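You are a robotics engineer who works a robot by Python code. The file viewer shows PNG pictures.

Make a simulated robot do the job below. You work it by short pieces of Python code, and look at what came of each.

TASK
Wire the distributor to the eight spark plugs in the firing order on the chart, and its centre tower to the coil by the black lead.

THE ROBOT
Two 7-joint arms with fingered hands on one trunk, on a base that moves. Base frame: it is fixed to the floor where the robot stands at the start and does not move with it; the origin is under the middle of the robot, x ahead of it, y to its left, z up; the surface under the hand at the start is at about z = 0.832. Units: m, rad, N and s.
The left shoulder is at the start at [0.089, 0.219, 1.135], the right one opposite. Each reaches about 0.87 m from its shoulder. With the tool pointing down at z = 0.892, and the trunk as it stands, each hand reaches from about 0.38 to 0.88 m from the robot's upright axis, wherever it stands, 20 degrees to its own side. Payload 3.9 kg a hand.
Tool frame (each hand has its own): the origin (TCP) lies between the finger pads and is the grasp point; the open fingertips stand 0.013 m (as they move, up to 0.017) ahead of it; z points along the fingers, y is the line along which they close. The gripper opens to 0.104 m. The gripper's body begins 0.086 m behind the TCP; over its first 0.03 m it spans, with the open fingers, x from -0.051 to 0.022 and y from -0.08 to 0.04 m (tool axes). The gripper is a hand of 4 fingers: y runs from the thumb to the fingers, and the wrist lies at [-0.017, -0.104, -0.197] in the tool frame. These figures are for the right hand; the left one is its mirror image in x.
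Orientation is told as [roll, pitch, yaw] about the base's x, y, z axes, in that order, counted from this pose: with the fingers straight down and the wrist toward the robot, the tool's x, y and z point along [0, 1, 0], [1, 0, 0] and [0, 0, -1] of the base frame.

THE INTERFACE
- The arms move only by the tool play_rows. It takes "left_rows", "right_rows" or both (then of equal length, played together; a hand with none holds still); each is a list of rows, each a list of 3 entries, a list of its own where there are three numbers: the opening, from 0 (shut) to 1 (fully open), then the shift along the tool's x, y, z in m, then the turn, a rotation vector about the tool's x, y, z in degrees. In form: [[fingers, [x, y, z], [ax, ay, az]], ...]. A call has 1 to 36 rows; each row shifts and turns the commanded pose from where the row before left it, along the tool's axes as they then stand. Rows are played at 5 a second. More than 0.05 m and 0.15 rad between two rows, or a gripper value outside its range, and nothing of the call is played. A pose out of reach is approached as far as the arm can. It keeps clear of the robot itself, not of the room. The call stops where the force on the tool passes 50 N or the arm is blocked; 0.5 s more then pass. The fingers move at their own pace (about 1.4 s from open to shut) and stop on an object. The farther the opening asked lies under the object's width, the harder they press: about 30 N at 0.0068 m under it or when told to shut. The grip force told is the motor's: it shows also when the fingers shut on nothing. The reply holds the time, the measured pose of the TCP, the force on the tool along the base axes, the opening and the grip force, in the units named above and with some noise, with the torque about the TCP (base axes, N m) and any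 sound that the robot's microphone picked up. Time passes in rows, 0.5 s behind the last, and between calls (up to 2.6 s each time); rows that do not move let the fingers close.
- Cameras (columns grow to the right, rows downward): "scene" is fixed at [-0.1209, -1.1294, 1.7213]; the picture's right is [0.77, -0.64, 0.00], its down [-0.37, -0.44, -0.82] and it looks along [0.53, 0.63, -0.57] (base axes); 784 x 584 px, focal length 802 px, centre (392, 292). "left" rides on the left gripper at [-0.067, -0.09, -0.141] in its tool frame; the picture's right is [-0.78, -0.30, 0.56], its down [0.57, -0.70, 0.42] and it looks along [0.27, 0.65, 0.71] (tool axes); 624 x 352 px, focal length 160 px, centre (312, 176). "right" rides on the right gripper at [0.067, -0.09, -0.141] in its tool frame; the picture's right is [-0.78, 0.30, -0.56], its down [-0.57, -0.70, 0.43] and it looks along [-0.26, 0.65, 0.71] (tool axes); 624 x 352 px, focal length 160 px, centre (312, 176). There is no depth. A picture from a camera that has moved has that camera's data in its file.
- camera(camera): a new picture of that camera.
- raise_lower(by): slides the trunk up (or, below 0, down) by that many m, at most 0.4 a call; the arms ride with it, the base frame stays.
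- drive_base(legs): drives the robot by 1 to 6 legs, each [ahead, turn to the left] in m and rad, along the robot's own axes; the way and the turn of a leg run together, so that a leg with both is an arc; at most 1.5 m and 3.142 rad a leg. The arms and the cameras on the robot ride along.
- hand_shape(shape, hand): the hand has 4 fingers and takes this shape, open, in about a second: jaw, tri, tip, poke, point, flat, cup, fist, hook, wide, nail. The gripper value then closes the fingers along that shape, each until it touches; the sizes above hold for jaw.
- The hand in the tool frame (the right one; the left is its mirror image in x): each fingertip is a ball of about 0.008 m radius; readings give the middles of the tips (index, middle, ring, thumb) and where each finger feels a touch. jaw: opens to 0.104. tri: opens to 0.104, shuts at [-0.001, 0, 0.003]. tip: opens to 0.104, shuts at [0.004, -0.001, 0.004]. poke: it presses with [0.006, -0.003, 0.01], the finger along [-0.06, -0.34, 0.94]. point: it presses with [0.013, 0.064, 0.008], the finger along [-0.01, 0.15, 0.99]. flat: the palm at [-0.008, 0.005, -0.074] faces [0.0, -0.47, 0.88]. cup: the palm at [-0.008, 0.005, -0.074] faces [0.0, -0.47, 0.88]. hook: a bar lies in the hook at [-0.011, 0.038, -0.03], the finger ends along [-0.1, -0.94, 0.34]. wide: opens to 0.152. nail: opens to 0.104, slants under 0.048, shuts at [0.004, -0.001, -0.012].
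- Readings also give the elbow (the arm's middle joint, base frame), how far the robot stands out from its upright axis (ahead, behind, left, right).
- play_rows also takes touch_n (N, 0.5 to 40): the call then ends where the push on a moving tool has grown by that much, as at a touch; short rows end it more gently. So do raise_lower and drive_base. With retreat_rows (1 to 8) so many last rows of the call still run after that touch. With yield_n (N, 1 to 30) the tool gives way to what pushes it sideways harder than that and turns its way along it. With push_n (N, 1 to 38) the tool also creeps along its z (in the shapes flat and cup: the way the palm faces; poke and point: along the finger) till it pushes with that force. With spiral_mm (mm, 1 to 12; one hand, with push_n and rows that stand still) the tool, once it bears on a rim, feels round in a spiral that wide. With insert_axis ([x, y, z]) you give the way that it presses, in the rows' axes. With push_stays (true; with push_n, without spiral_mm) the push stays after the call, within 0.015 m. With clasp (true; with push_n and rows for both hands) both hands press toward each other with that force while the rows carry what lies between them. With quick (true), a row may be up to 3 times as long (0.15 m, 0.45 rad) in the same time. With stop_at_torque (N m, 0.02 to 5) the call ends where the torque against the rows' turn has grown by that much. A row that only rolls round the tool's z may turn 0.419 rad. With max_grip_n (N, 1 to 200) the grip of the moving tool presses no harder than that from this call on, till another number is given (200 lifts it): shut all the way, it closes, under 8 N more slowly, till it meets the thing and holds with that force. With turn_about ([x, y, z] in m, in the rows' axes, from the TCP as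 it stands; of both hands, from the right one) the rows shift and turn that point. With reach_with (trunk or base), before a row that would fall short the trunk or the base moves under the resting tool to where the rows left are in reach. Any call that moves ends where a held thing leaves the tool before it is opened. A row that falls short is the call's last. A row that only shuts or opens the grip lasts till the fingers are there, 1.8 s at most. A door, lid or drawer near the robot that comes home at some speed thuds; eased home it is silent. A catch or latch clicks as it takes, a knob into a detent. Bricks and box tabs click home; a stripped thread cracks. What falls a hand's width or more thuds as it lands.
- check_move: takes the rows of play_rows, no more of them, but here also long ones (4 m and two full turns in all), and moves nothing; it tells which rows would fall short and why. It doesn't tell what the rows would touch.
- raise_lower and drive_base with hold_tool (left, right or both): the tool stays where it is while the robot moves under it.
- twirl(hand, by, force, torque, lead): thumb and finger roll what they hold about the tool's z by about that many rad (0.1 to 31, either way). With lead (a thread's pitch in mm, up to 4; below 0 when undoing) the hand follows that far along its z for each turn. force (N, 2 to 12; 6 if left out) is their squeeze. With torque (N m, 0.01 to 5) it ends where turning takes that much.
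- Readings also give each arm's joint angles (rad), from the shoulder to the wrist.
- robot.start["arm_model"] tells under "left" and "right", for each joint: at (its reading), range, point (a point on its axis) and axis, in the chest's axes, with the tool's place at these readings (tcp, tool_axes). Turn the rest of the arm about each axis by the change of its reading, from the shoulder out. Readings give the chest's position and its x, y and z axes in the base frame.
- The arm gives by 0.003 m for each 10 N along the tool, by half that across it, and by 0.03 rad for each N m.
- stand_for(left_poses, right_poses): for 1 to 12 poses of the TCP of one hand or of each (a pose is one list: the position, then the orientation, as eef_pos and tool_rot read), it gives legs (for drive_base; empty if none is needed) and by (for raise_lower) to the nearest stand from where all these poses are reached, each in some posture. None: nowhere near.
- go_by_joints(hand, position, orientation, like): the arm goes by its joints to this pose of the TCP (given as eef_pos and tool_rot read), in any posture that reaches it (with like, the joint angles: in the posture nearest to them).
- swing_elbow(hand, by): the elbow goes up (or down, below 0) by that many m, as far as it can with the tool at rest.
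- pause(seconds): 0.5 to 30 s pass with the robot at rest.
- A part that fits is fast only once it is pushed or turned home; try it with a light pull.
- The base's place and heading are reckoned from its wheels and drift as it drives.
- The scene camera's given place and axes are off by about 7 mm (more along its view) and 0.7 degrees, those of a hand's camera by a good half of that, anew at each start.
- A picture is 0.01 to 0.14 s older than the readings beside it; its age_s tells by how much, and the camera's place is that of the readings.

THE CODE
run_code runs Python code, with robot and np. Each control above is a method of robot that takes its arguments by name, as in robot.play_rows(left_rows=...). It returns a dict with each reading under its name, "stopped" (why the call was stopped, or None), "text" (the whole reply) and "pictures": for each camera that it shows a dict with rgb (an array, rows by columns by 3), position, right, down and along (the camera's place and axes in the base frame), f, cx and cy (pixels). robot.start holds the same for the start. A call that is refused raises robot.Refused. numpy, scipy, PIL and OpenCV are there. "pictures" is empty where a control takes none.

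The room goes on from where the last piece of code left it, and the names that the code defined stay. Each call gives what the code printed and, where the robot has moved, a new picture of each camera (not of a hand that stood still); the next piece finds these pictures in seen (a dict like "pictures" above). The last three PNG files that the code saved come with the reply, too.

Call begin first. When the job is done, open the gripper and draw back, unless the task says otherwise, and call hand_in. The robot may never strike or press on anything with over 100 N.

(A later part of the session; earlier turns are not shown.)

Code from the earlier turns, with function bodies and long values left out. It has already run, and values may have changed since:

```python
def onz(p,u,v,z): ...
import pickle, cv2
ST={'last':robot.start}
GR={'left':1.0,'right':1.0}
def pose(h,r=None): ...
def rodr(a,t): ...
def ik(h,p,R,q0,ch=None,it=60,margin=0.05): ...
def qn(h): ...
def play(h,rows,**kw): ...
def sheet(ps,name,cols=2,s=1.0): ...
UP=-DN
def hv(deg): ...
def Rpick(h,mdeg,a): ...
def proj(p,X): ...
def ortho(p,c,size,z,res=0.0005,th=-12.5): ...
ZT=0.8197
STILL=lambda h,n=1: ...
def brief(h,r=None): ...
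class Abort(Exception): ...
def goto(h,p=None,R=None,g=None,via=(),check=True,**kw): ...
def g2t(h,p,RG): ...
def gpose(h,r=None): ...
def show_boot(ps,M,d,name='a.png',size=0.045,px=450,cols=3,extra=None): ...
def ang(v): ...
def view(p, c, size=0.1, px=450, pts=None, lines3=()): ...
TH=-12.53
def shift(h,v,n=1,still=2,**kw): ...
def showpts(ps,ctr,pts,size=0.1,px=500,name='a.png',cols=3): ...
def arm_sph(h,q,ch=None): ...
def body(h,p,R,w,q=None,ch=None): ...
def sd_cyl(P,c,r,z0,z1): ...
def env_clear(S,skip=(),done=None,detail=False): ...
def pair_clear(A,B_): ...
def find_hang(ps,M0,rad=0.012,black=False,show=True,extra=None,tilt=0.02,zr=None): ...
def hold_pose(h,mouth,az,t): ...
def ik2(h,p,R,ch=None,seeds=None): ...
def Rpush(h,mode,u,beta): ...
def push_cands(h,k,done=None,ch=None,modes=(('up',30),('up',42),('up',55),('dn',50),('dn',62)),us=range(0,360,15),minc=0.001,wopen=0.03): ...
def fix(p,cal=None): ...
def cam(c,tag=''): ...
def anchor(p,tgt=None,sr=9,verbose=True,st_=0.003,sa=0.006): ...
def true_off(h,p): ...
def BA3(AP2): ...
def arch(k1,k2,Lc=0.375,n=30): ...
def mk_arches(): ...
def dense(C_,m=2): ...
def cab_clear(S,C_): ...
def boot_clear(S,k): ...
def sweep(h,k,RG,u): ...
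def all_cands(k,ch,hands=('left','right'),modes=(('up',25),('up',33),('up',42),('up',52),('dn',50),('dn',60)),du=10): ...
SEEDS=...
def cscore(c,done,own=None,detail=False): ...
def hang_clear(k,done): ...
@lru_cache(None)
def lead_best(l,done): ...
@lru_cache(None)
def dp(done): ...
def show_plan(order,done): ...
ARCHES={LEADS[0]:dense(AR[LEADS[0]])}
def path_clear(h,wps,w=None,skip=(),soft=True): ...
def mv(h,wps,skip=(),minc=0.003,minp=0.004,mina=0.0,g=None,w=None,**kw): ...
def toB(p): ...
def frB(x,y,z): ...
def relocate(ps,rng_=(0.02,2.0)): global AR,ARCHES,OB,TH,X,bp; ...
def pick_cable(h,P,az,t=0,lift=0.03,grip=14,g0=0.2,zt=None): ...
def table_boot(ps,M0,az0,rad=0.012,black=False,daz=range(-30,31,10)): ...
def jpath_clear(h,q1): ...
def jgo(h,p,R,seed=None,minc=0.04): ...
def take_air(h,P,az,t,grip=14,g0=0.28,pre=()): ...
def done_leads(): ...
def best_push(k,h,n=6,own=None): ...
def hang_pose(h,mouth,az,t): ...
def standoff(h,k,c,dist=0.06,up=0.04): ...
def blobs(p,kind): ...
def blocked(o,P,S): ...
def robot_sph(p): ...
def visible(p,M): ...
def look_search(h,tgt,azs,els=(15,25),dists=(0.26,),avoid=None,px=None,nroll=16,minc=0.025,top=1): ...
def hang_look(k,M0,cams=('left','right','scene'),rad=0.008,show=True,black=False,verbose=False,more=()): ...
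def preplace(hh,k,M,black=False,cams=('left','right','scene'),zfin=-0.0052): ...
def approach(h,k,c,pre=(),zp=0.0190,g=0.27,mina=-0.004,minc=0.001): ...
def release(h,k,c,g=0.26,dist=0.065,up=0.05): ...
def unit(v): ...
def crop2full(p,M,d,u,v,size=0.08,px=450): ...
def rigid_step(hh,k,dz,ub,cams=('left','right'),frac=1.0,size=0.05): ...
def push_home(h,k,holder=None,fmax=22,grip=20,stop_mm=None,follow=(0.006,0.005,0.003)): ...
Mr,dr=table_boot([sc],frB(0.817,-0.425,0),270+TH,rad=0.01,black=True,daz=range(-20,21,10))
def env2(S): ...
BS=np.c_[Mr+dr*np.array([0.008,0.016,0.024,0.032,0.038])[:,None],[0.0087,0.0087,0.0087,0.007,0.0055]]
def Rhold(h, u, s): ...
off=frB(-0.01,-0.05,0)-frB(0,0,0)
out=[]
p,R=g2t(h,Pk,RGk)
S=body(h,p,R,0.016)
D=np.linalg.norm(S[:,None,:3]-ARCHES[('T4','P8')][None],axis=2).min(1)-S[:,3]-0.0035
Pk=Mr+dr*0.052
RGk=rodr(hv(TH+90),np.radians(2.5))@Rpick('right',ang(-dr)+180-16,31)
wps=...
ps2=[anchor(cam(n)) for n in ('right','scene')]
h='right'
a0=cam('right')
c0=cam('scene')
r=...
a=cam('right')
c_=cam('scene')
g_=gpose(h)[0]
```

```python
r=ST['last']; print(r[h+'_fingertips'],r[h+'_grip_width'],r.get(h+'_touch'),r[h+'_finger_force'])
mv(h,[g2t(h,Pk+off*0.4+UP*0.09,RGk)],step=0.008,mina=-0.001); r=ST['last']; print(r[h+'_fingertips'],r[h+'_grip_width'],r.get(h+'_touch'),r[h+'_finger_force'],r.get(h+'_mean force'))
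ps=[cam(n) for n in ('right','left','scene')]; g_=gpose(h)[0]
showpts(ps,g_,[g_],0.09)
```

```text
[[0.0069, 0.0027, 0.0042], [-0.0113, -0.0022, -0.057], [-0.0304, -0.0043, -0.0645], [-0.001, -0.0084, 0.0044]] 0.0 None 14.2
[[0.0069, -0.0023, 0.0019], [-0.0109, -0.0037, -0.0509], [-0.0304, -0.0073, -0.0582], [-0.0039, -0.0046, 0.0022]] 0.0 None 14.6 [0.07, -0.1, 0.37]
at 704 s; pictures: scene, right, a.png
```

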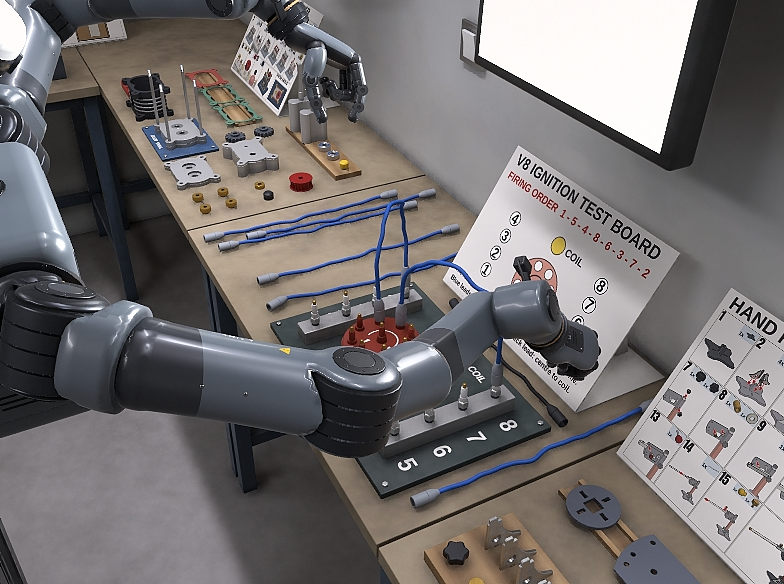

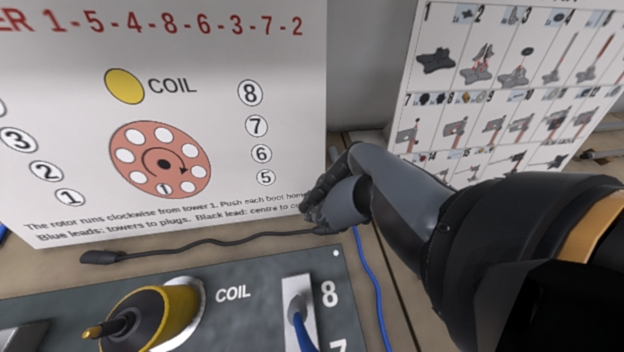

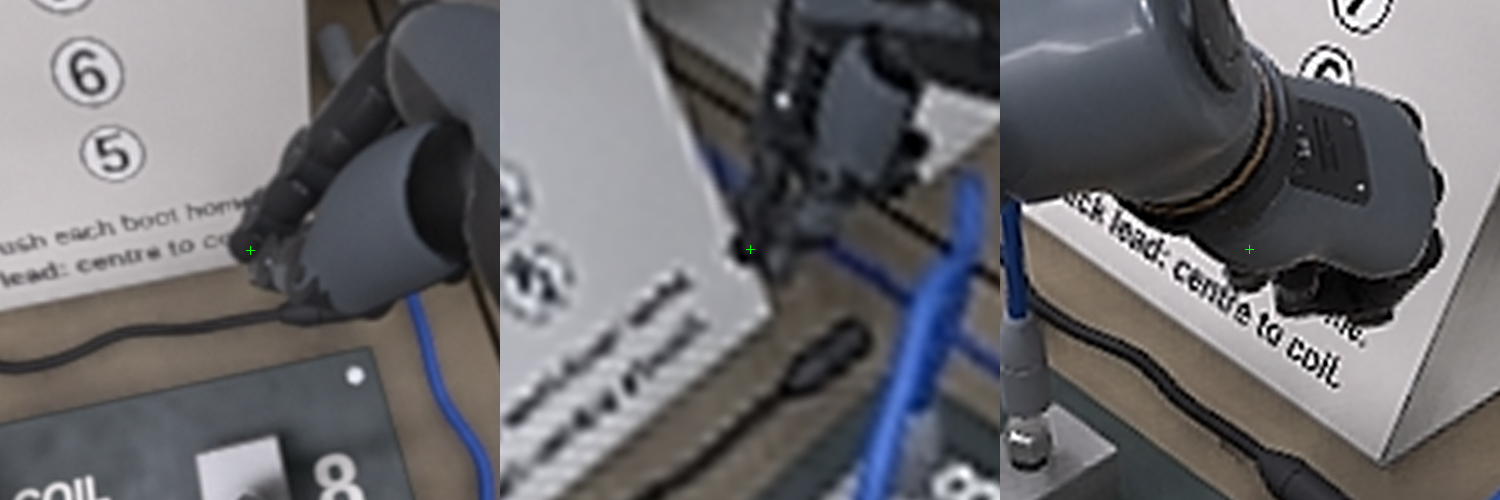

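```python
GR['right']=0.15; play('right',STILL('right',2))
sc=anchor(cam('scene')); lf=anchor(cam('left'))
a=onz(fix(sc),565,423,0.8295); print(toB(a))
Mr,dr=table_boot([sc,lf],a,265+TH,rad=0.01,black=True,daz=range(-20,21,10))
show_boot([sc,lf],Mr,dr)
BS=np.c_[Mr+dr*np.array([0.004,0.010,0.016,0.024,0.032,0.038])[:,None],[0.0087,0.0087,0.0087,0.0087,0.007,0.0055]]
out=[]; h='right'
for s,w in ((0.052,0.015),(0.055,0.015)):
    P=Mr+dr*s; P[2]=ZT+0.0085
    for dy in (-35,-30,-25,-20,-15,-10,-5,0,5):
        for t in (-25,-22,-19,-16,-13,-10):
          for roll in (-5,-2.5,0,2.5):
            az=ang(-dr)+180+dy; RG=rodr(hv(TH+90),np.radians(-roll))@Rpick(h,az,-t)
            p,R=g2t(h,P,RG); S=np.vstack([body(h,p,R,w),body(h,p+UP*0.03,R,w)])
            ac=cab_clear(S,ARCHES[('T4','P8')])
            if ac<-0.012: continue
            e=env2(S); bc=pair_clear(body(h,p,R,w)[np.argsort(((body(h,p,R,w)[:,:3]-p)@R)[:,0])[:len(S)//6]],BS)
            if e[0]<-0.003: continue
            out.append((s,dy,t,roll,e,round(float(ac),3),round(float(bc),4)))
out.sort(key=lambda o:-min(o[4][0]+0.002,o[5]+0.003,o[6]-0.003))
for o in out[:16]: print(o)
```

```text
scene anchor mm [ 0.2  0.1 -0. ] deg [-0.05  0.09 -0.03] n 10 rms 0.17
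left anchor mm [ 2.5 -2.  -0.8] deg [-0.08 -0.07 -0.01] n 3 rms 0.66
[ 0.8042 -0.4494  0.8295]
boot [ 0.8017 -0.4487  0.8295] -106.02680986358446 [1.25, 1.21]
at 707 s; pictures: scene, right, a.png
```

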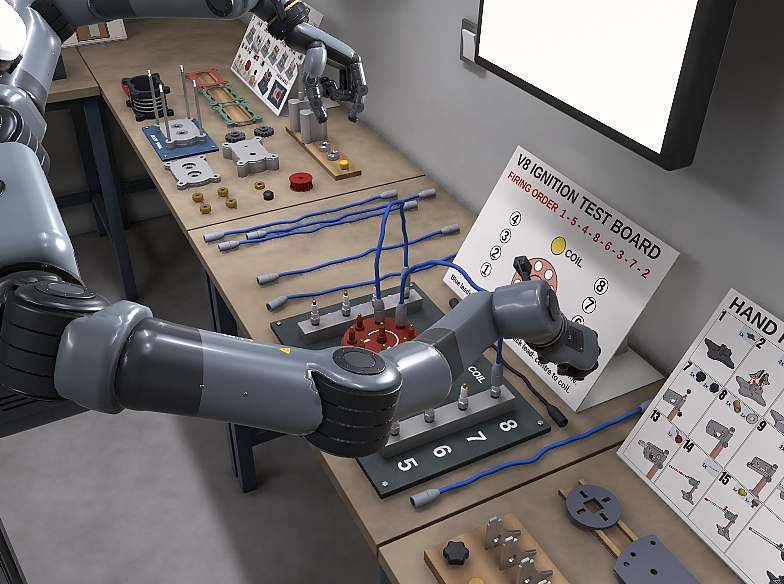

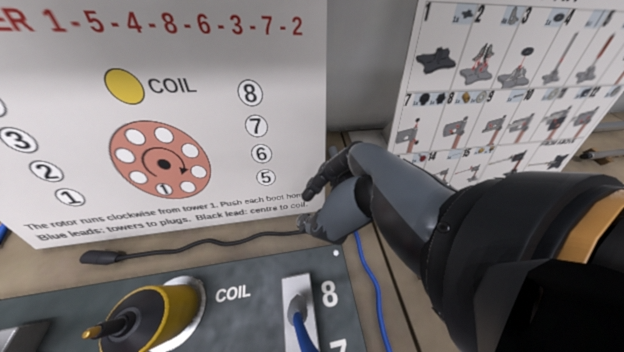

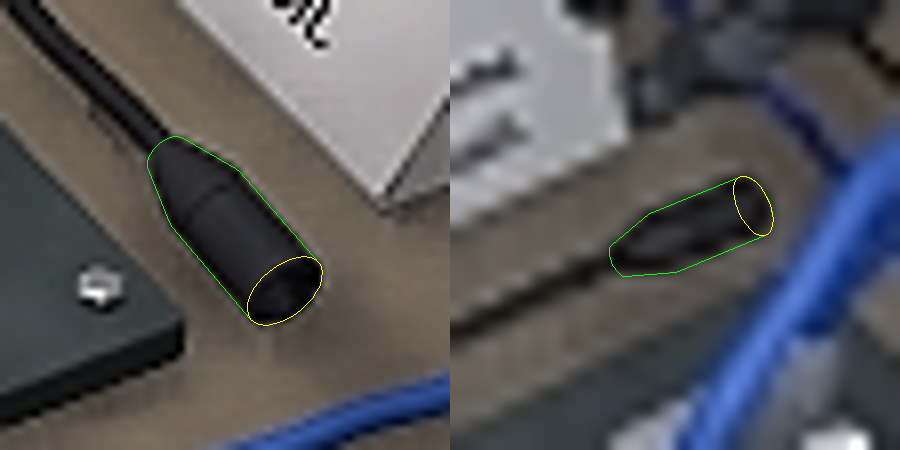

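```python
out=[]; h='right'
for s,w in ((0.052,0.014),):
    P=Mr+dr*s; P[2]=ZT+0.009
    for dy in (-35,-25,-15,-5,5,15):
        for t in (-25,-20,-15,-10,-5):
          for roll in (-20,-15,-10,-5,0):
            az=ang(-dr)+180+dy; RG=rodr(hv(TH+90),np.radians(-roll))@Rpick(h,az,-t)
            p,R=g2t(h,P,RG); S0=body(h,p,R,w); S=np.vstack([S0,body(h,p+UP*0.03,R,w)])
            ac=cab_clear(S,ARCHES[('T4','P8')])
            if ac<-0.012: continue
            D=env_clear(S,detail=True); m=((S0[:,:3]-p)@R)[:,0]<-0.008; bc=pair_clear(S0[m],BS)
            out.append((s,dy,t,roll,round(float(D['board']),4),round(float(D['chart']),4),round(float(D['table']),4),round(float(ac),3),round(float(bc),4)))
out.sort(key=lambda o:-min(o[4]+0.002,o[5]+0.002,o[7]+0.003,o[8]-0.003))
for o in out[:16]: print(o)
```

```text
(0.052, -35, -5, -20, 0.0022, 0.0023, -0.0044, 0.034, 0.0156)
(0.052, -35, -10, -20, 0.0021, 0.0042, -0.0043, 0.019, 0.0136)
(0.052, -35, -15, -20, 0.002, 0.0061, -0.0043, 0.006, 0.0113)
(0.052, -35, -5, -15, 0.0016, 0.006, -0.0033, 0.017, 0.0154)
(0.052, -35, -10, -15, 0.0015, 0.0078, -0.0033, 0.001, 0.0134)
(0.052, -35, -5, -10, 0.0012, 0.0095, -0.0022, 0.0, 0.0153)
(0.052, -25, -20, -20, 0.0006, 0.0023, -0.0048, 0.002, 0.0061)
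(0.052, -25, -15, -20, 0.0006, 0.001, -0.0049, 0.005, 0.0097)
(0.052, -25, -5, -15, 0.0001, 0.0019, -0.0037, 0.003, 0.0156)
(0.052, -25, -10, -20, 0.0007, -0.0003, -0.0049, 0.012, 0.0134)
(0.052, -15, -20, -15, -0.0011, 0.0011, -0.0039, 0.005, 0.0047)
(0.052, -25, -5, -20, 0.0008, -0.0018, -0.0049, 0.022, 0.0157)
(0.052, 15, -10, -10, -0.0019, -0.0015, -0.0027, 0.02, 0.015)
(0.052, 15, -5, -10, -0.0019, -0.0007, -0.0027, 0.011, 0.0172)
(0.052, -15, -20, -10, -0.0016, 0.0047, -0.0026, -0.003, 0.0044)
(0.052, -15, -15, -15, -0.001, 0.0004, -0.0039, -0.003, 0.0086)
at 707 s; pictures: none, as the robot has not moved
```

```python
out=[]; h='right'; w=0.019
P=Mr+dr*0.051+hv(TH)*0.0035; P[2]=ZT+0.0095; print(toB(P))
for dy in (-30,-25,-20,-15,-10,-5,0,5,10,15,20):
    for t in (-26,-23,-20,-17,-14,-10):
      for roll in (-10,-7,-4,0):
        az=ang(-dr)+180+dy; RG=rodr(hv(TH+90),np.radians(-roll))@Rpick(h,az,-t)
        p,R=g2t(h,P,RG); S0=body(h,p,R,w); S=np.vstack([S0,body(h,p+UP*0.03,R,w)])
        ac=cab_clear(S,ARCHES[('T4','P8')])
        if ac<-0.010: continue
        D=env_clear(S,detail=True); m=((S0[:,:3]-p)@R)[:,0]<-0.008; bc=pair_clear(S0[m],BS)
        if bc<0.003: continue
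        q,e,mg,_=ik(h,p,R,qn(h),it=15); aa=cab_clear(arm_sph(h,q),ARCHES[('T4','P8')])
        out.append((dy,t,roll,round(float(D['board']),4),round(float(D['chart']),4),round(float(ac),3),round(float(bc),4),round(float(aa),3),round(float(e),4)))
out.sort(key=lambda o:-min(o[3]+0.003,o[4]+0.002,o[5]+0.003,o[6]-0.003,o[7]+0.003))
for o in out[:16]: print(o)
```

```text
[ 0.8084 -0.3978  0.8292]
(-5, -23, -7, -0.0014, -0.001, 0.022, 0.0044, -0.001, 0.0)
(-10, -23, -7, -0.0013, 0.0008, 0.016, 0.0038, -0.0, 0.0)
(-10, -20, -4, -0.0023, 0.002, 0.006, 0.0058, 0.001, 0.0)
(0, -17, -4, -0.0024, 0.0002, 0.013, 0.0098, -0.002, 0.0)
(5, -20, -4, -0.0024, -0.0012, 0.008, 0.0082, 0.003, 0.0)
(-10, -23, -4, -0.0024, 0.002, 0.013, 0.0035, 0.009, 0.0)
(-5, -20, -4, -0.0025, 0.0011, 0.013, 0.0066, 0.004, 0.0)
(0, -20, -4, -0.0025, -0.0, 0.011, 0.0074, 0.003, 0.0)
(-5, -23, -4, -0.0026, 0.001, 0.012, 0.0041, 0.011, 0.0)
(0, -23, -4, -0.0026, -0.0003, 0.01, 0.0051, 0.009, 0.0)
(5, -23, -4, -0.0025, -0.0016, 0.007, 0.0058, 0.009, 0.0)
(10, -17, -4, -0.0022, -0.0017, 0.006, 0.0114, -0.002, 0.0)
(20, -14, -4, -0.0015, -0.0017, -0.002, 0.0154, 0.001, 0.0)
(20, -23, 0, -0.0027, -0.001, 0.003, 0.009, 0.03, 0.0)
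(-15, -23, -4, -0.0022, 0.0033, 0.006, 0.0031, 0.005, 0.0)
(5, -26, -4, -0.0026, -0.002, 0.009, 0.0034, 0.015, 0.0)
at 707 s; pictures: none, as the robot has not moved
```

```python
Pk=Mr+dr*0.052+hv(TH)*0.003; Pk[2]=ZT+0.0085
RGk=rodr(hv(TH+90),np.radians(5))@Rpick('right',ang(-dr)+180-7,20)
mv('right',[g2t('right',Pk+UP*0.05,RGk),g2t('right',Pk+UP*0.016,RGk)],g=0.16,step=0.008,exact=True,touch_n=4,mina=-0.001,minc=0.001)
print((gpose(h)[0]-Pk)*1000)
r=goto(h,*g2t(h,Pk-UP*0.005,RGk),step=0.002,touch_n=3.5,quiet=True)
print('pinch height',gpose(h)[0][2]-ZT,(gpose(h)[0]-Pk)*1000,r.get(h+'_touch'),r.get(h+'_mean force',r[h+'_force']))
a0=cam('right'); c0=cam('scene')
if gpose(h)[0][2]-ZT<0.0108:
    GR[h]=0.0; r=play(h,STILL(h,4),max_grip_n=13); print(r[h+'_grip_width'],r.get(h+'_touch'),r[h+'_fingertips'][0],r[h+'_fingertips'][3],r.get(h+'_mean force'))
    r=shift(h,UP*0.02,5,8); print(r[h+'_fingertips'][0],r[h+'_fingertips'][3])
a=cam('right'); c_=cam('scene'); g_=gpose(h)[0]
sheet([view(a0,Pk,0.06),view(c0,Pk,0.06),view(a,g_,0.08),view(c_,g_,0.08)],'a.png',4)
```

```text
[ 0.0941 -0.2089 16.3197]
right p=[0.7009, -0.5632, 0.8341] rpy=[ 17.5   9.3 -36.2] F=[0.0, -0.7, 0.8] w=0.0186 gf=0.0 q=[1.14, 0.61, -1.42, 0.91, 1.12, -0.7, 1.31] STOP:stopped in row 10 (right hand): the force on the tool changed by as much as was asked; the commanded pose now  {'right_touch': [[0.0025, 0.016, 0.0127], None, None, None]}
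pinch height 0.012419726498676398 [0.1941 0.7911 3.9197] [[0.0025, 0.016, 0.0127], None, None, None] [0.0, -0.7, 0.8]
at 714 s; pictures: scene, right, a.png
```

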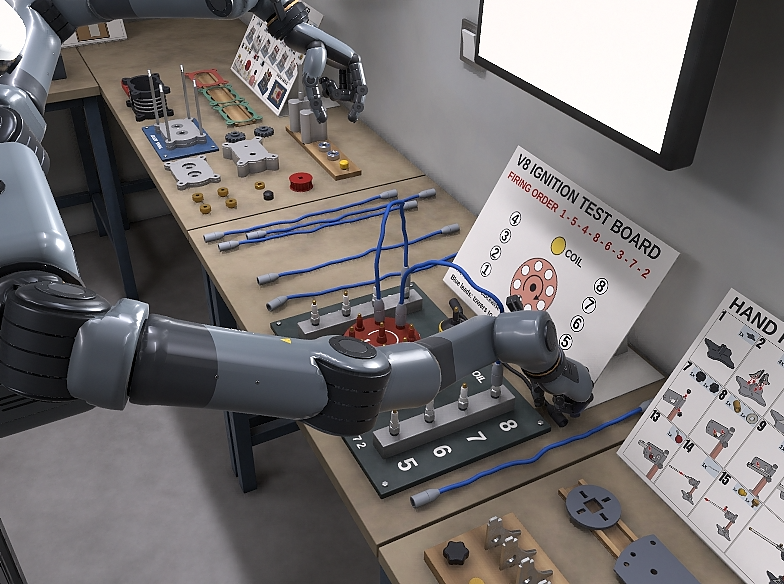

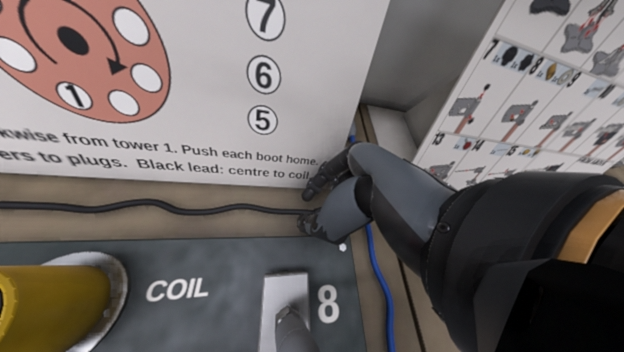

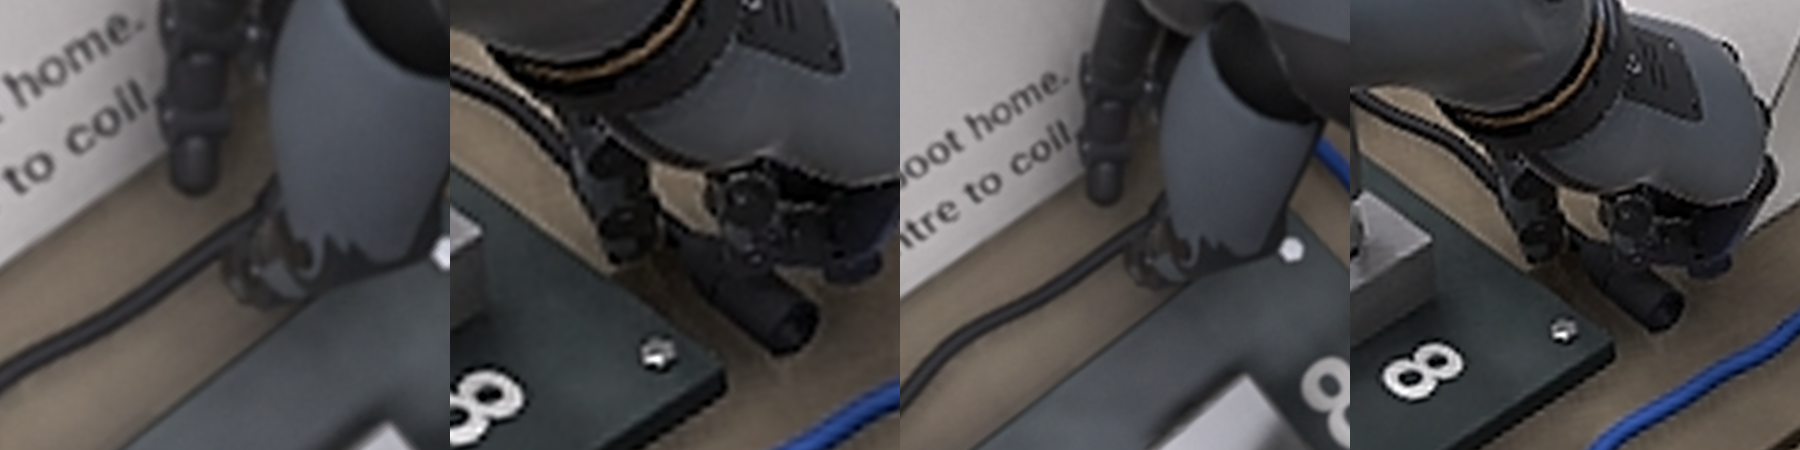

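```python
r=ST['last']; p,R=pose(h); ft=np.array(r[h+'_fingertips'])
print('contact z-ZT',(p+R@np.array([0.0025,0.016,0.0127]))[2]-ZT)
print('tips',toB(p+ft@R.T)-[0,0,ZT]); print(ft)
print('closed tips',toB(p+np.array([[0.0067,0.008,0.005],[-0.001,-0.0095,0.004]])@R.T)-[0,0,ZT]); print('cable',toB(Mr+dr*0.052)-[0,0,ZT])
```

```text
contact z-ZT 0.0006049802738185006
tips [[ 0.8245 -0.3992  0.0106]
 [ 0.7992 -0.4242  0.0553]
 [ 0.7889 -0.4425  0.0579]
 [ 0.7925 -0.394   0.015 ]]
[[ 0.0078  0.0157  0.0038]
 [-0.0111 -0.0044 -0.0462]
 [-0.0304 -0.0068 -0.0546]
 [-0.0002 -0.016   0.002 ]]
closed tips [[ 0.817  -0.3967  0.0104]
 [ 0.7979 -0.3966  0.0119]]
cable [ 0.8049 -0.3968  0.0098]
at 714 s; pictures: none, as the robot has not moved
```

```python
RGk=Rpick('right',ang(-dr)+180-7,20); RGk=rodr(hv(TH+90),np.radians(-0.5))@RGk
mv('right',[g2t('right',Pk+UP*0.009,RGk)],step=0.004,astep=0.04,exact=True,touch_n=4,mina=-0.003,minc=-0.001)
r=goto(h,*g2t(h,Pk-UP*0.004,RGk),step=0.002,touch_n=3.5,quiet=True)
p,R=pose(h); ft=np.array(r[h+'_fingertips']); print('tips',(toB(p+ft@R.T)-[0,0,ZT])[[0,3]],gpose(h)[0][2]-ZT,r.get(h+'_touch'))
if gpose(h)[0][2]-ZT<0.0116:
    GR[h]=0.0; r=play(h,STILL(h,4),max_grip_n=12); print(r[h+'_grip_width'],r.get(h+'_touch'),r[h+'_fingertips'][0],r[h+'_fingertips'][3],r.get(h+'_mean force'))
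    r=shift(h,UP*0.02,5,8); print(r[h+'_fingertips'][0],r[h+'_fingertips'][3],r.get(h+'_touch'))
    r=play(h,STILL(h,10)); print(r[h+'_fingertips'][0],r[h+'_fingertips'][3])
a=cam('right'); c_=cam('scene'); g_=gpose(h)[0]
sheet([view(a,g_,0.06),view(c_,g_,0.06)],'a.png',2)
```

```text
right p=[0.7001, -0.5636, 0.8324] rpy=[ 19.9   4.2 -35.3] F=[0.0, -1.2, 0.6] w=0.0178 gf=0.1 q=[1.09, 0.67, -1.42, 1.02, 0.91, -0.62, 1.48] STOP:stopped in row 8 (right hand): the force on the tool changed by as much as was asked; the commanded pose now l {'right_touch': [[0.0037, 0.0165, 0.0129], None, None, None]}
tips [[ 0.824  -0.3996  0.0106]
 [ 0.7906 -0.3944  0.0122]] 0.010832413696960974 [[0.0037, 0.0165, 0.0129], None, None, None]
0.0003 [None, None, None, [-0.0073, -0.015, 0.0131]] [0.0076, 0.0063, 0.0053] [-0.0004, -0.0122, 0.0038] [-0.46, 0.04, 1.85]
[0.0072, 0.007, 0.0054] [-0.0002, -0.0099, 0.0041] None
[0.0072, 0.007, 0.0054] [-0.0002, -0.0099, 0.0041]
at 725 s; pictures: scene, right, a.png
```

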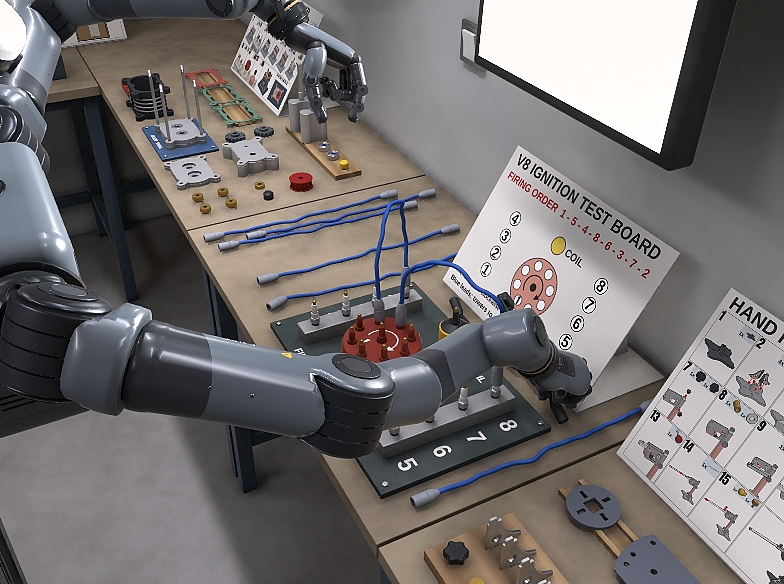

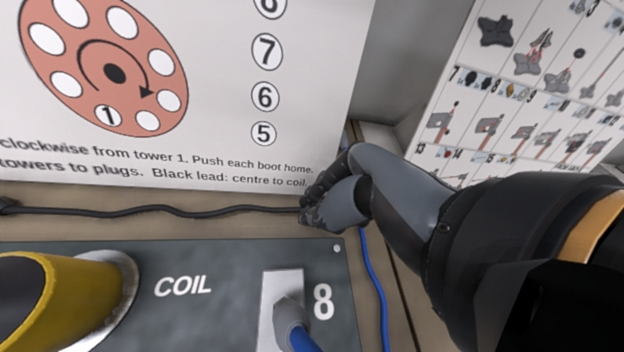

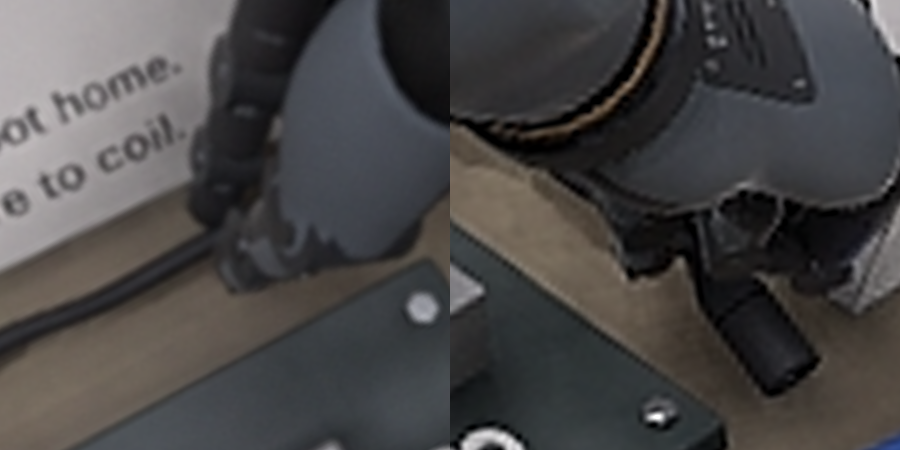

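```python
out=[]
Hp=frB(0.58,-0.40,1.22)
for azc in (50,70,90):
  cdir=hv(azc+TH)
  for rr in (0,-20,20,40):
    RGr=rodr(cdir,np.radians(rr))@Rpick('right',azc+TH,20); pr,Rr=g2t('right',Hp,RGr); mgr,qr=ik2('right',pr,Rr,None,[qn('right')]+SEEDS['right'][:1])
    if mgr<0.25: continue
    SR=body('right',pr,Rr,0.026,qr)
    for s in (20,30):
      for rl in (-60,-40,-20,0,20):
        RGl=rodr(cdir,np.radians(rl))@Rpick('left',azc+180+TH,s); pl,Rl=g2t('left',Hp+cdir*0.058,RGl)
        pc=pair_clear(body('left',pl,Rl,0.026),SR)
        if pc<0.004: continue
        mgl,ql=ik2('left',pl,Rl,None,[qn('left')]+SEEDS['left'][:1])
        if mgl<0.25: continue
        SL=body('left',pl,Rl,0.026,ql); out.append((round(float(pair_clear(SL,SR)),3),azc,rr,s,rl,round(float(mgr),2),round(float(mgl),2),qr.round(1).tolist(),ql.round(1).tolist()))
out.sort(key=lambda o:-o[0])
for o in out[:20]: print(o)
```

```text
(0.045, 50, 40, 30, -60, 0.31, 0.65, [1.6, 1.4, -1.1, 1.8, 2.0, -1.7, 2.0], [0.9, 0.7, -0.9, 1.9, -0.0, -0.2, 1.6])
(0.045, 70, 40, 30, -60, 0.28, 0.47, [1.7, 1.3, -1.2, 1.7, 2.1, -1.7, 1.6], [1.0, 0.8, -1.1, 2.0, -0.4, -0.8, 2.1])
(0.044, 50, 40, 20, -60, 0.31, 0.6, [1.6, 1.4, -1.1, 1.8, 2.0, -1.7, 2.0], [1.0, 0.7, -1.0, 1.9, -0.3, -0.4, 1.8])
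(0.044, 70, 40, 20, -60, 0.28, 0.43, [1.7, 1.3, -1.2, 1.7, 2.1, -1.7, 1.6], [1.2, 0.8, -1.3, 2.1, -0.4, -1.0, 2.1])
(0.042, 50, 20, 20, -60, 0.35, 0.6, [1.7, 1.4, -1.1, 2.1, 1.7, -1.7, 2.1], [1.0, 0.7, -1.0, 1.9, -0.3, -0.4, 1.8])
(0.042, 50, 20, 30, -60, 0.35, 0.65, [1.7, 1.4, -1.1, 2.1, 1.7, -1.7, 2.1], [0.9, 0.7, -0.9, 1.9, -0.0, -0.2, 1.6])
(0.042, 50, 40, 20, -40, 0.31, 0.52, [1.6, 1.4, -1.1, 1.8, 2.0, -1.7, 2.0], [1.4, 0.9, -1.3, 2.0, 0.4, -0.5, 1.7])
(0.042, 50, 40, 30, -40, 0.31, 0.57, [1.6, 1.4, -1.1, 1.8, 2.0, -1.7, 2.0], [1.4, 0.9, -1.2, 1.9, 0.6, -0.3, 1.6])
(0.042, 70, 20, 20, -60, 0.44, 0.43, [1.6, 1.5, -1.1, 2.0, 1.8, -1.6, 1.7], [1.2, 0.8, -1.3, 2.1, -0.4, -1.0, 2.1])
(0.042, 70, 20, 30, -60, 0.44, 0.47, [1.6, 1.5, -1.1, 2.0, 1.8, -1.6, 1.7], [1.0, 0.8, -1.1, 2.0, -0.4, -0.8, 2.1])
(0.042, 70, 40, 20, -40, 0.28, 0.37, [1.7, 1.3, -1.2, 1.7, 2.1, -1.7, 1.6], [1.5, 0.9, -1.4, 2.1, 0.3, -1.0, 2.0])
(0.042, 70, 40, 30, -40, 0.28, 0.39, [1.7, 1.3, -1.2, 1.7, 2.1, -1.7, 1.6], [1.4, 0.9, -1.3, 2.1, 0.2, -0.8, 2.0])
(0.042, 90, 20, 20, -60, 0.49, 0.36, [1.6, 1.4, -1.1, 1.9, 1.8, -1.5, 1.3], [1.5, 0.6, -1.5, 2.1, -0.2, -1.6, 2.1])
(0.042, 90, 20, 30, -60, 0.49, 0.39, [1.6, 1.4, -1.1, 1.9, 1.8, -1.5, 1.3], [1.3, 0.7, -1.4, 2.1, -0.4, -1.4, 2.2])
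(0.039, 50, 20, 20, -40, 0.35, 0.52, [1.7, 1.4, -1.1, 2.1, 1.7, -1.7, 2.1], [1.4, 0.9, -1.3, 2.0, 0.4, -0.5, 1.7])
(0.039, 50, 20, 30, -40, 0.35, 0.57, [1.7, 1.4, -1.1, 2.1, 1.7, -1.7, 2.1], [1.4, 0.9, -1.2, 1.9, 0.6, -0.3, 1.6])
(0.039, 50, 40, 20, -20, 0.31, 0.63, [1.6, 1.4, -1.1, 1.8, 2.0, -1.7, 2.0], [1.8, 0.9, -1.4, 1.9, 1.3, -0.7, 1.3])
(0.039, 50, 40, 30, -20, 0.31, 0.67, [1.6, 1.4, -1.1, 1.8, 2.0, -1.7, 2.0], [1.7, 0.9, -1.4, 1.8, 1.5, -0.5, 1.1])
(0.039, 70, 20, 20, -40, 0.44, 0.37, [1.6, 1.5, -1.1, 2.0, 1.8, -1.6, 1.7], [1.5, 0.9, -1.4, 2.1, 0.3, -1.0, 2.0])
(0.039, 70, 20, 30, -40, 0.44, 0.39, [1.6, 1.5, -1.1, 2.0, 1.8, -1.6, 1.7], [1.4, 0.9, -1.3, 2.1, 0.2, -0.8, 2.0])
at 725 s; pictures: none, as the robot has not moved
```

```python
for o in [o for o in out if o[2]==0 and o[4]>=-20][:8]: print(o)
def tipd(h):
    ft=np.array(ST['last'][h+'_fingertips']); return round(float(np.linalg.norm(ft[0]-ft[3])),4)
def held(h):
    if not 0.017<tipd(h)<0.022: print('tips',ST['last'][h+'_fingertips']); raise Abort('cable lost?')
RG0=gpose(h)[1]
for P_,RG_ in ((frB(0.803,-0.42,0.92),RG0),(frB(0.79,-0.46,1.02),RG0),(frB(0.775,-0.49,1.14),Rpick('right',80+TH,20))):
    mv(h,[g2t(h,P_,RG_)],step=0.012,touch_n=4,mina=-0.003); print(tipd(h)); held(h)
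ps=[cam(n) for n in ('right','left','scene')]; g_=gpose(h)[0]
showpts(ps,g_-UP*0.14+hv(TH+80)*0.05,[g_],0.2)
```

```text
(0.035, 90, 0, 30, 20, 0.28, 0.74, [1.5, 1.6, -1.0, 2.2, 1.6, -1.2, 1.4], [1.9, 0.8, -1.3, 1.7, 1.8, -1.3, 1.8])
(0.034, 90, 0, 30, -20, 0.28, 0.36, [1.5, 1.6, -1.0, 2.2, 1.6, -1.2, 1.4], [1.8, 0.9, -1.4, 2.2, 0.8, -1.2, 2.2])
(0.027, 90, 0, 20, 20, 0.28, 0.6, [1.5, 1.6, -1.0, 2.2, 1.6, -1.2, 1.4], [2.0, 0.7, -1.4, 1.5, 1.8, -1.4, 1.7])
(0.014, 90, 0, 20, -20, 0.28, 0.43, [1.5, 1.6, -1.0, 2.2, 1.6, -1.2, 1.4], [1.9, 0.8, -1.5, 2.1, 1.0, -1.4, 2.2])
0.0185
0.0177
HEARD thud
0.012
tips [[0.0074, -0.0014, 0.003], [-0.0109, -0.0042, -0.0462], [-0.0308, -0.0068, -0.0554], [-0.0043, -0.0039, 0.0021]]
Traceback (most recent call last):
  File "code133", line 8, in <module>
    mv(h,[g2t(h,P_,RG_)],step=0.012,touch_n=4,mina=-0.003); print(tipd(h)); held(h)
                                                                            ~~~~^^^
  File "code133", line 5, in held
    if not 0.017<tipd(h)<0.022: print('tips',ST['last'][h+'_fingertips']); raise Abort('cable lost?')
                                                                           ^^^^^^^^^^^^^^^^^^^^^^^^^^
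Abort: cable lost?
at 740 s; pictures: scene, right
```

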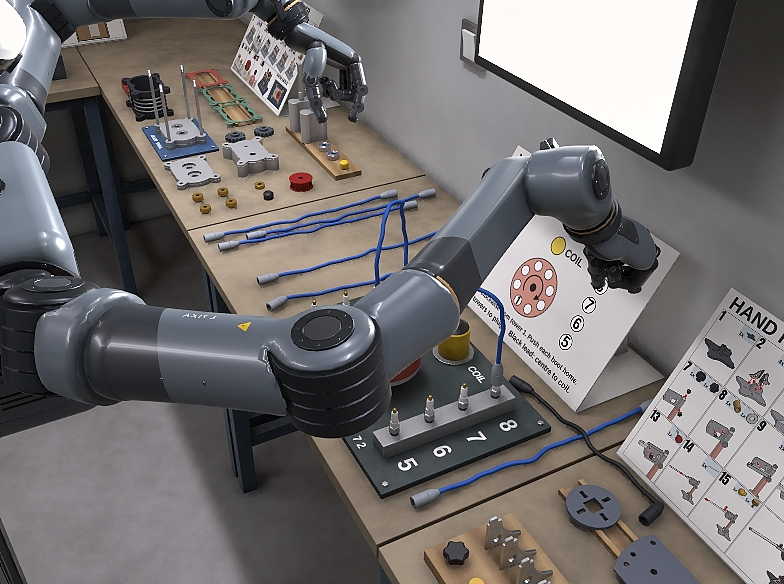

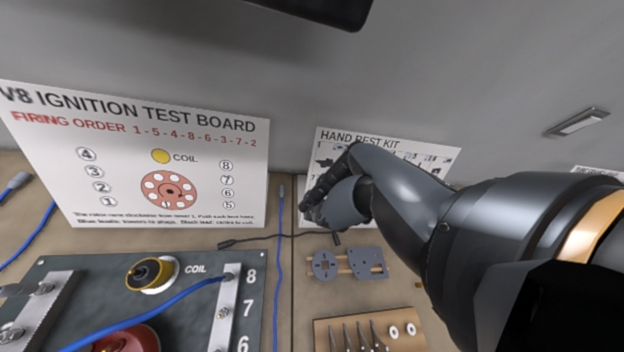

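```python
GR['right']=0.27; play('right',STILL('right',2))
rt=anchor(cam('right')); sc2=anchor(cam('scene'))
A=sc['rgb'][330:584,400:784]; B_=sc2['rgb'][330:584,400:784]
df=np.clip(np.abs(A.astype(int)-B_.astype(int))*3,0,255).astype(np.uint8)
sheet([A,B_,df],'a.png',3,1.6)
f=fix(sc2); print(toB(onz(f,511,379,0.8295)),toB(onz(f,645,522,0.8295)))
o1=ortho(sc2,frB(0.76,-0.5,0),(0.24,0.44),0.826,0.0005,TH); o2=ortho(rt,frB(0.76,-0.5,0),(0.24,0.44),0.826,0.0005,TH); sheet([o1,o2],'b.png',1)
```

```text
right anchor mm [-0.5 -0.9  0.9] deg [ 0.   0.1 -0.1] n 2 rms 0.25
scene anchor mm [-0.1  0.  -0. ] deg [-0.09 -0.03  0.05] n 5 rms 0.19
[ 0.7875 -0.3236  0.8295] [ 0.7849 -0.6551  0.8295]
at 743 s; pictures: scene, right, a.png, b.png
```

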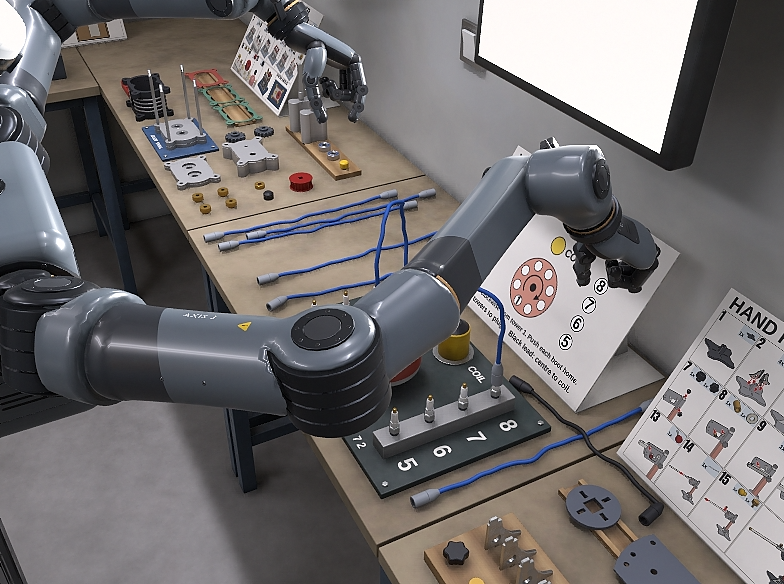

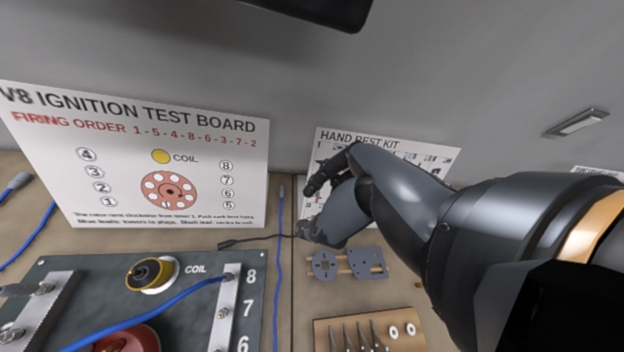

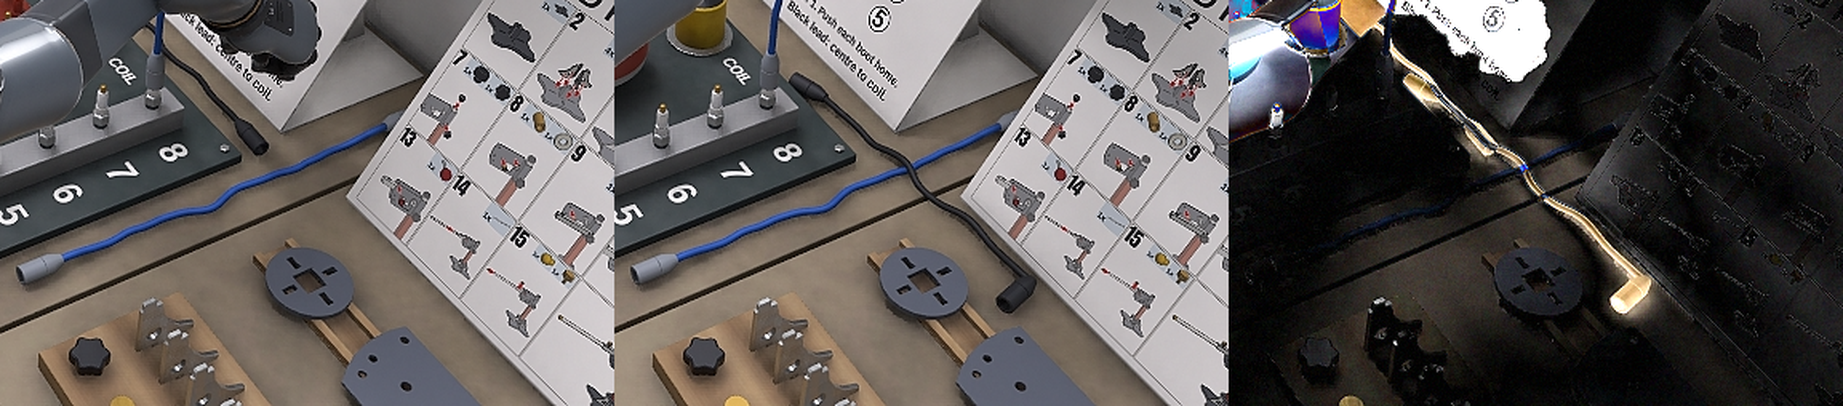

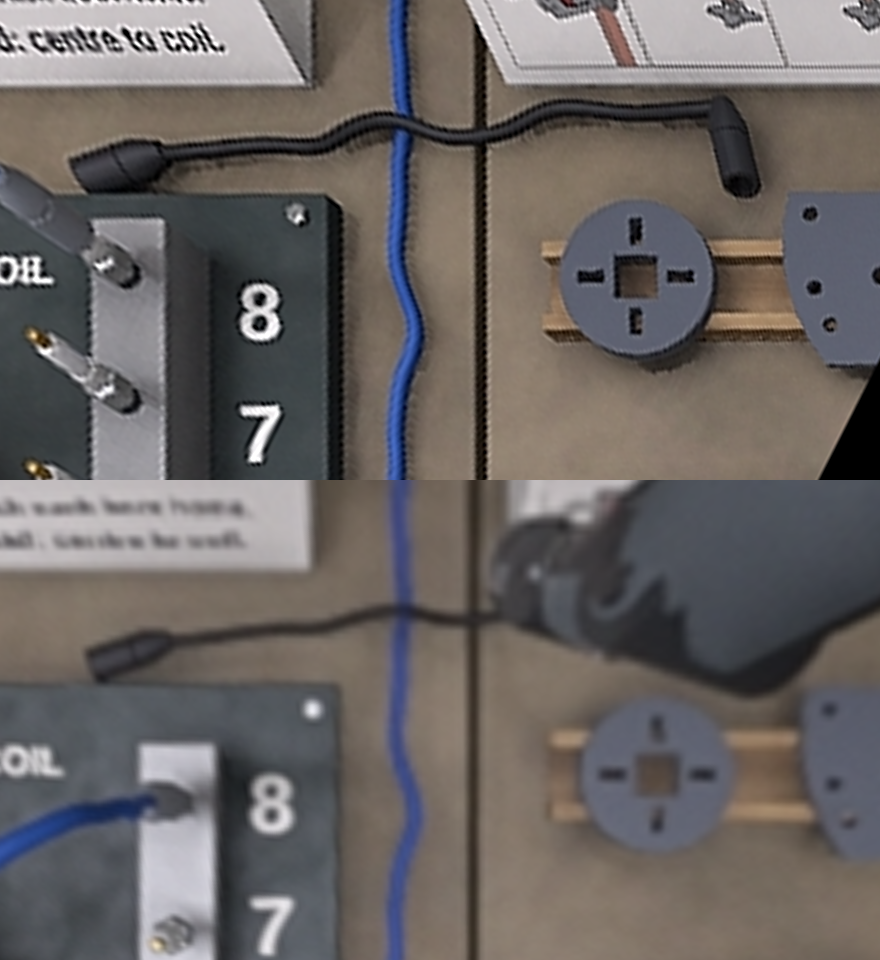

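```python
mv('right',[g2t('right',frB(0.80,-0.54,1.0),Rpick('right',90+TH,5))],step=0.02)
rt2=anchor(cam('right')); sc2=anchor(cam('scene'))
def darkmask(p):
    im=p['rgb'].astype(np.float32); lum=im.mean(2); bg=cv2.medianBlur(p['rgb'],21).astype(np.float32).mean(2)
    return np.clip((bg-lum)/bg/0.5,0,1)*(np.abs(im[...,2]-im[...,0])<22)
def section(ps,P,tdir,mask,rad=0.012):
    fs=[fix(p) for p in ps]; a=unit(np.cross(tdir,UP)); gg=np.arange(-rad,rad+1e-9,0.00025); A,B_=np.meshgrid(gg,gg); Q=P+A[...,None]*a+B_[...,None]*UP; S=0
    for f,p in zip(fs,ps):
        m=mask(p).astype(np.float32); sg=max(0.6,0.002*f['f']/((P-f['position'])@f['along'])); mm=cv2.GaussianBlur(m,(0,0),sg)
        uv=(proj(f,Q)-0.5).astype(np.float32); S=S+cv2.remap(mm,uv[...,0],uv[...,1],cv2.INTER_LINEAR)
    S/=len(ps); w=np.maximum(S-(S.max()-0.05),0); return (Q*w[...,None]).sum((0,1))/w.sum(),round(float(S.max()),2)
pts=[]
for y,x in ((-0.39,0.803),(-0.42,0.806),(-0.45,0.812),(-0.465,0.816),(-0.495,0.812),(-0.505,0.811),(-0.535,0.817),(-0.56,0.824)):
    Q,s=section([rt2,sc2],frB(x,y,0.83),hv(TH+90),darkmask); pts.append(Q); print(toB(Q)-[0,0,ZT],s)
showpts([rt2,sc2],frB(0.81,-0.48,0.83),pts,0.1,600)
```

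```text
right no anchor
scene anchor mm [ 0.4  0.7 -0.4] deg [-0.17 -0.02  0.05] n 6 rms 0.28
code135:5: RuntimeWarning: divide by zero encountered in divide
  return np.clip((bg-lum)/bg/0.5,0,1)*(np.abs(im[...,2]-im[...,0])<22)
code135:5: RuntimeWarning: invalid value encountered in divide
  return np.clip((bg-lum)/bg/0.5,0,1)*(np.abs(im[...,2]-im[...,0])<22)
[ 0.8034 -0.39    0.0073] 0.86
[ 0.8074 -0.42    0.0057] 0.87
[ 0.8103 -0.45    0.0074] 0.93
[ 0.8135 -0.465   0.0115] 0.89
[ 0.8141 -0.495   0.0044] 0.79
[ 0.8119 -0.505   0.0054] 0.83
[ 0.8154 -0.535   0.0066] 0.88
[ 0.8226 -0.56    0.0075] 0.88
at 745 s; pictures: scene, right, a.png
```

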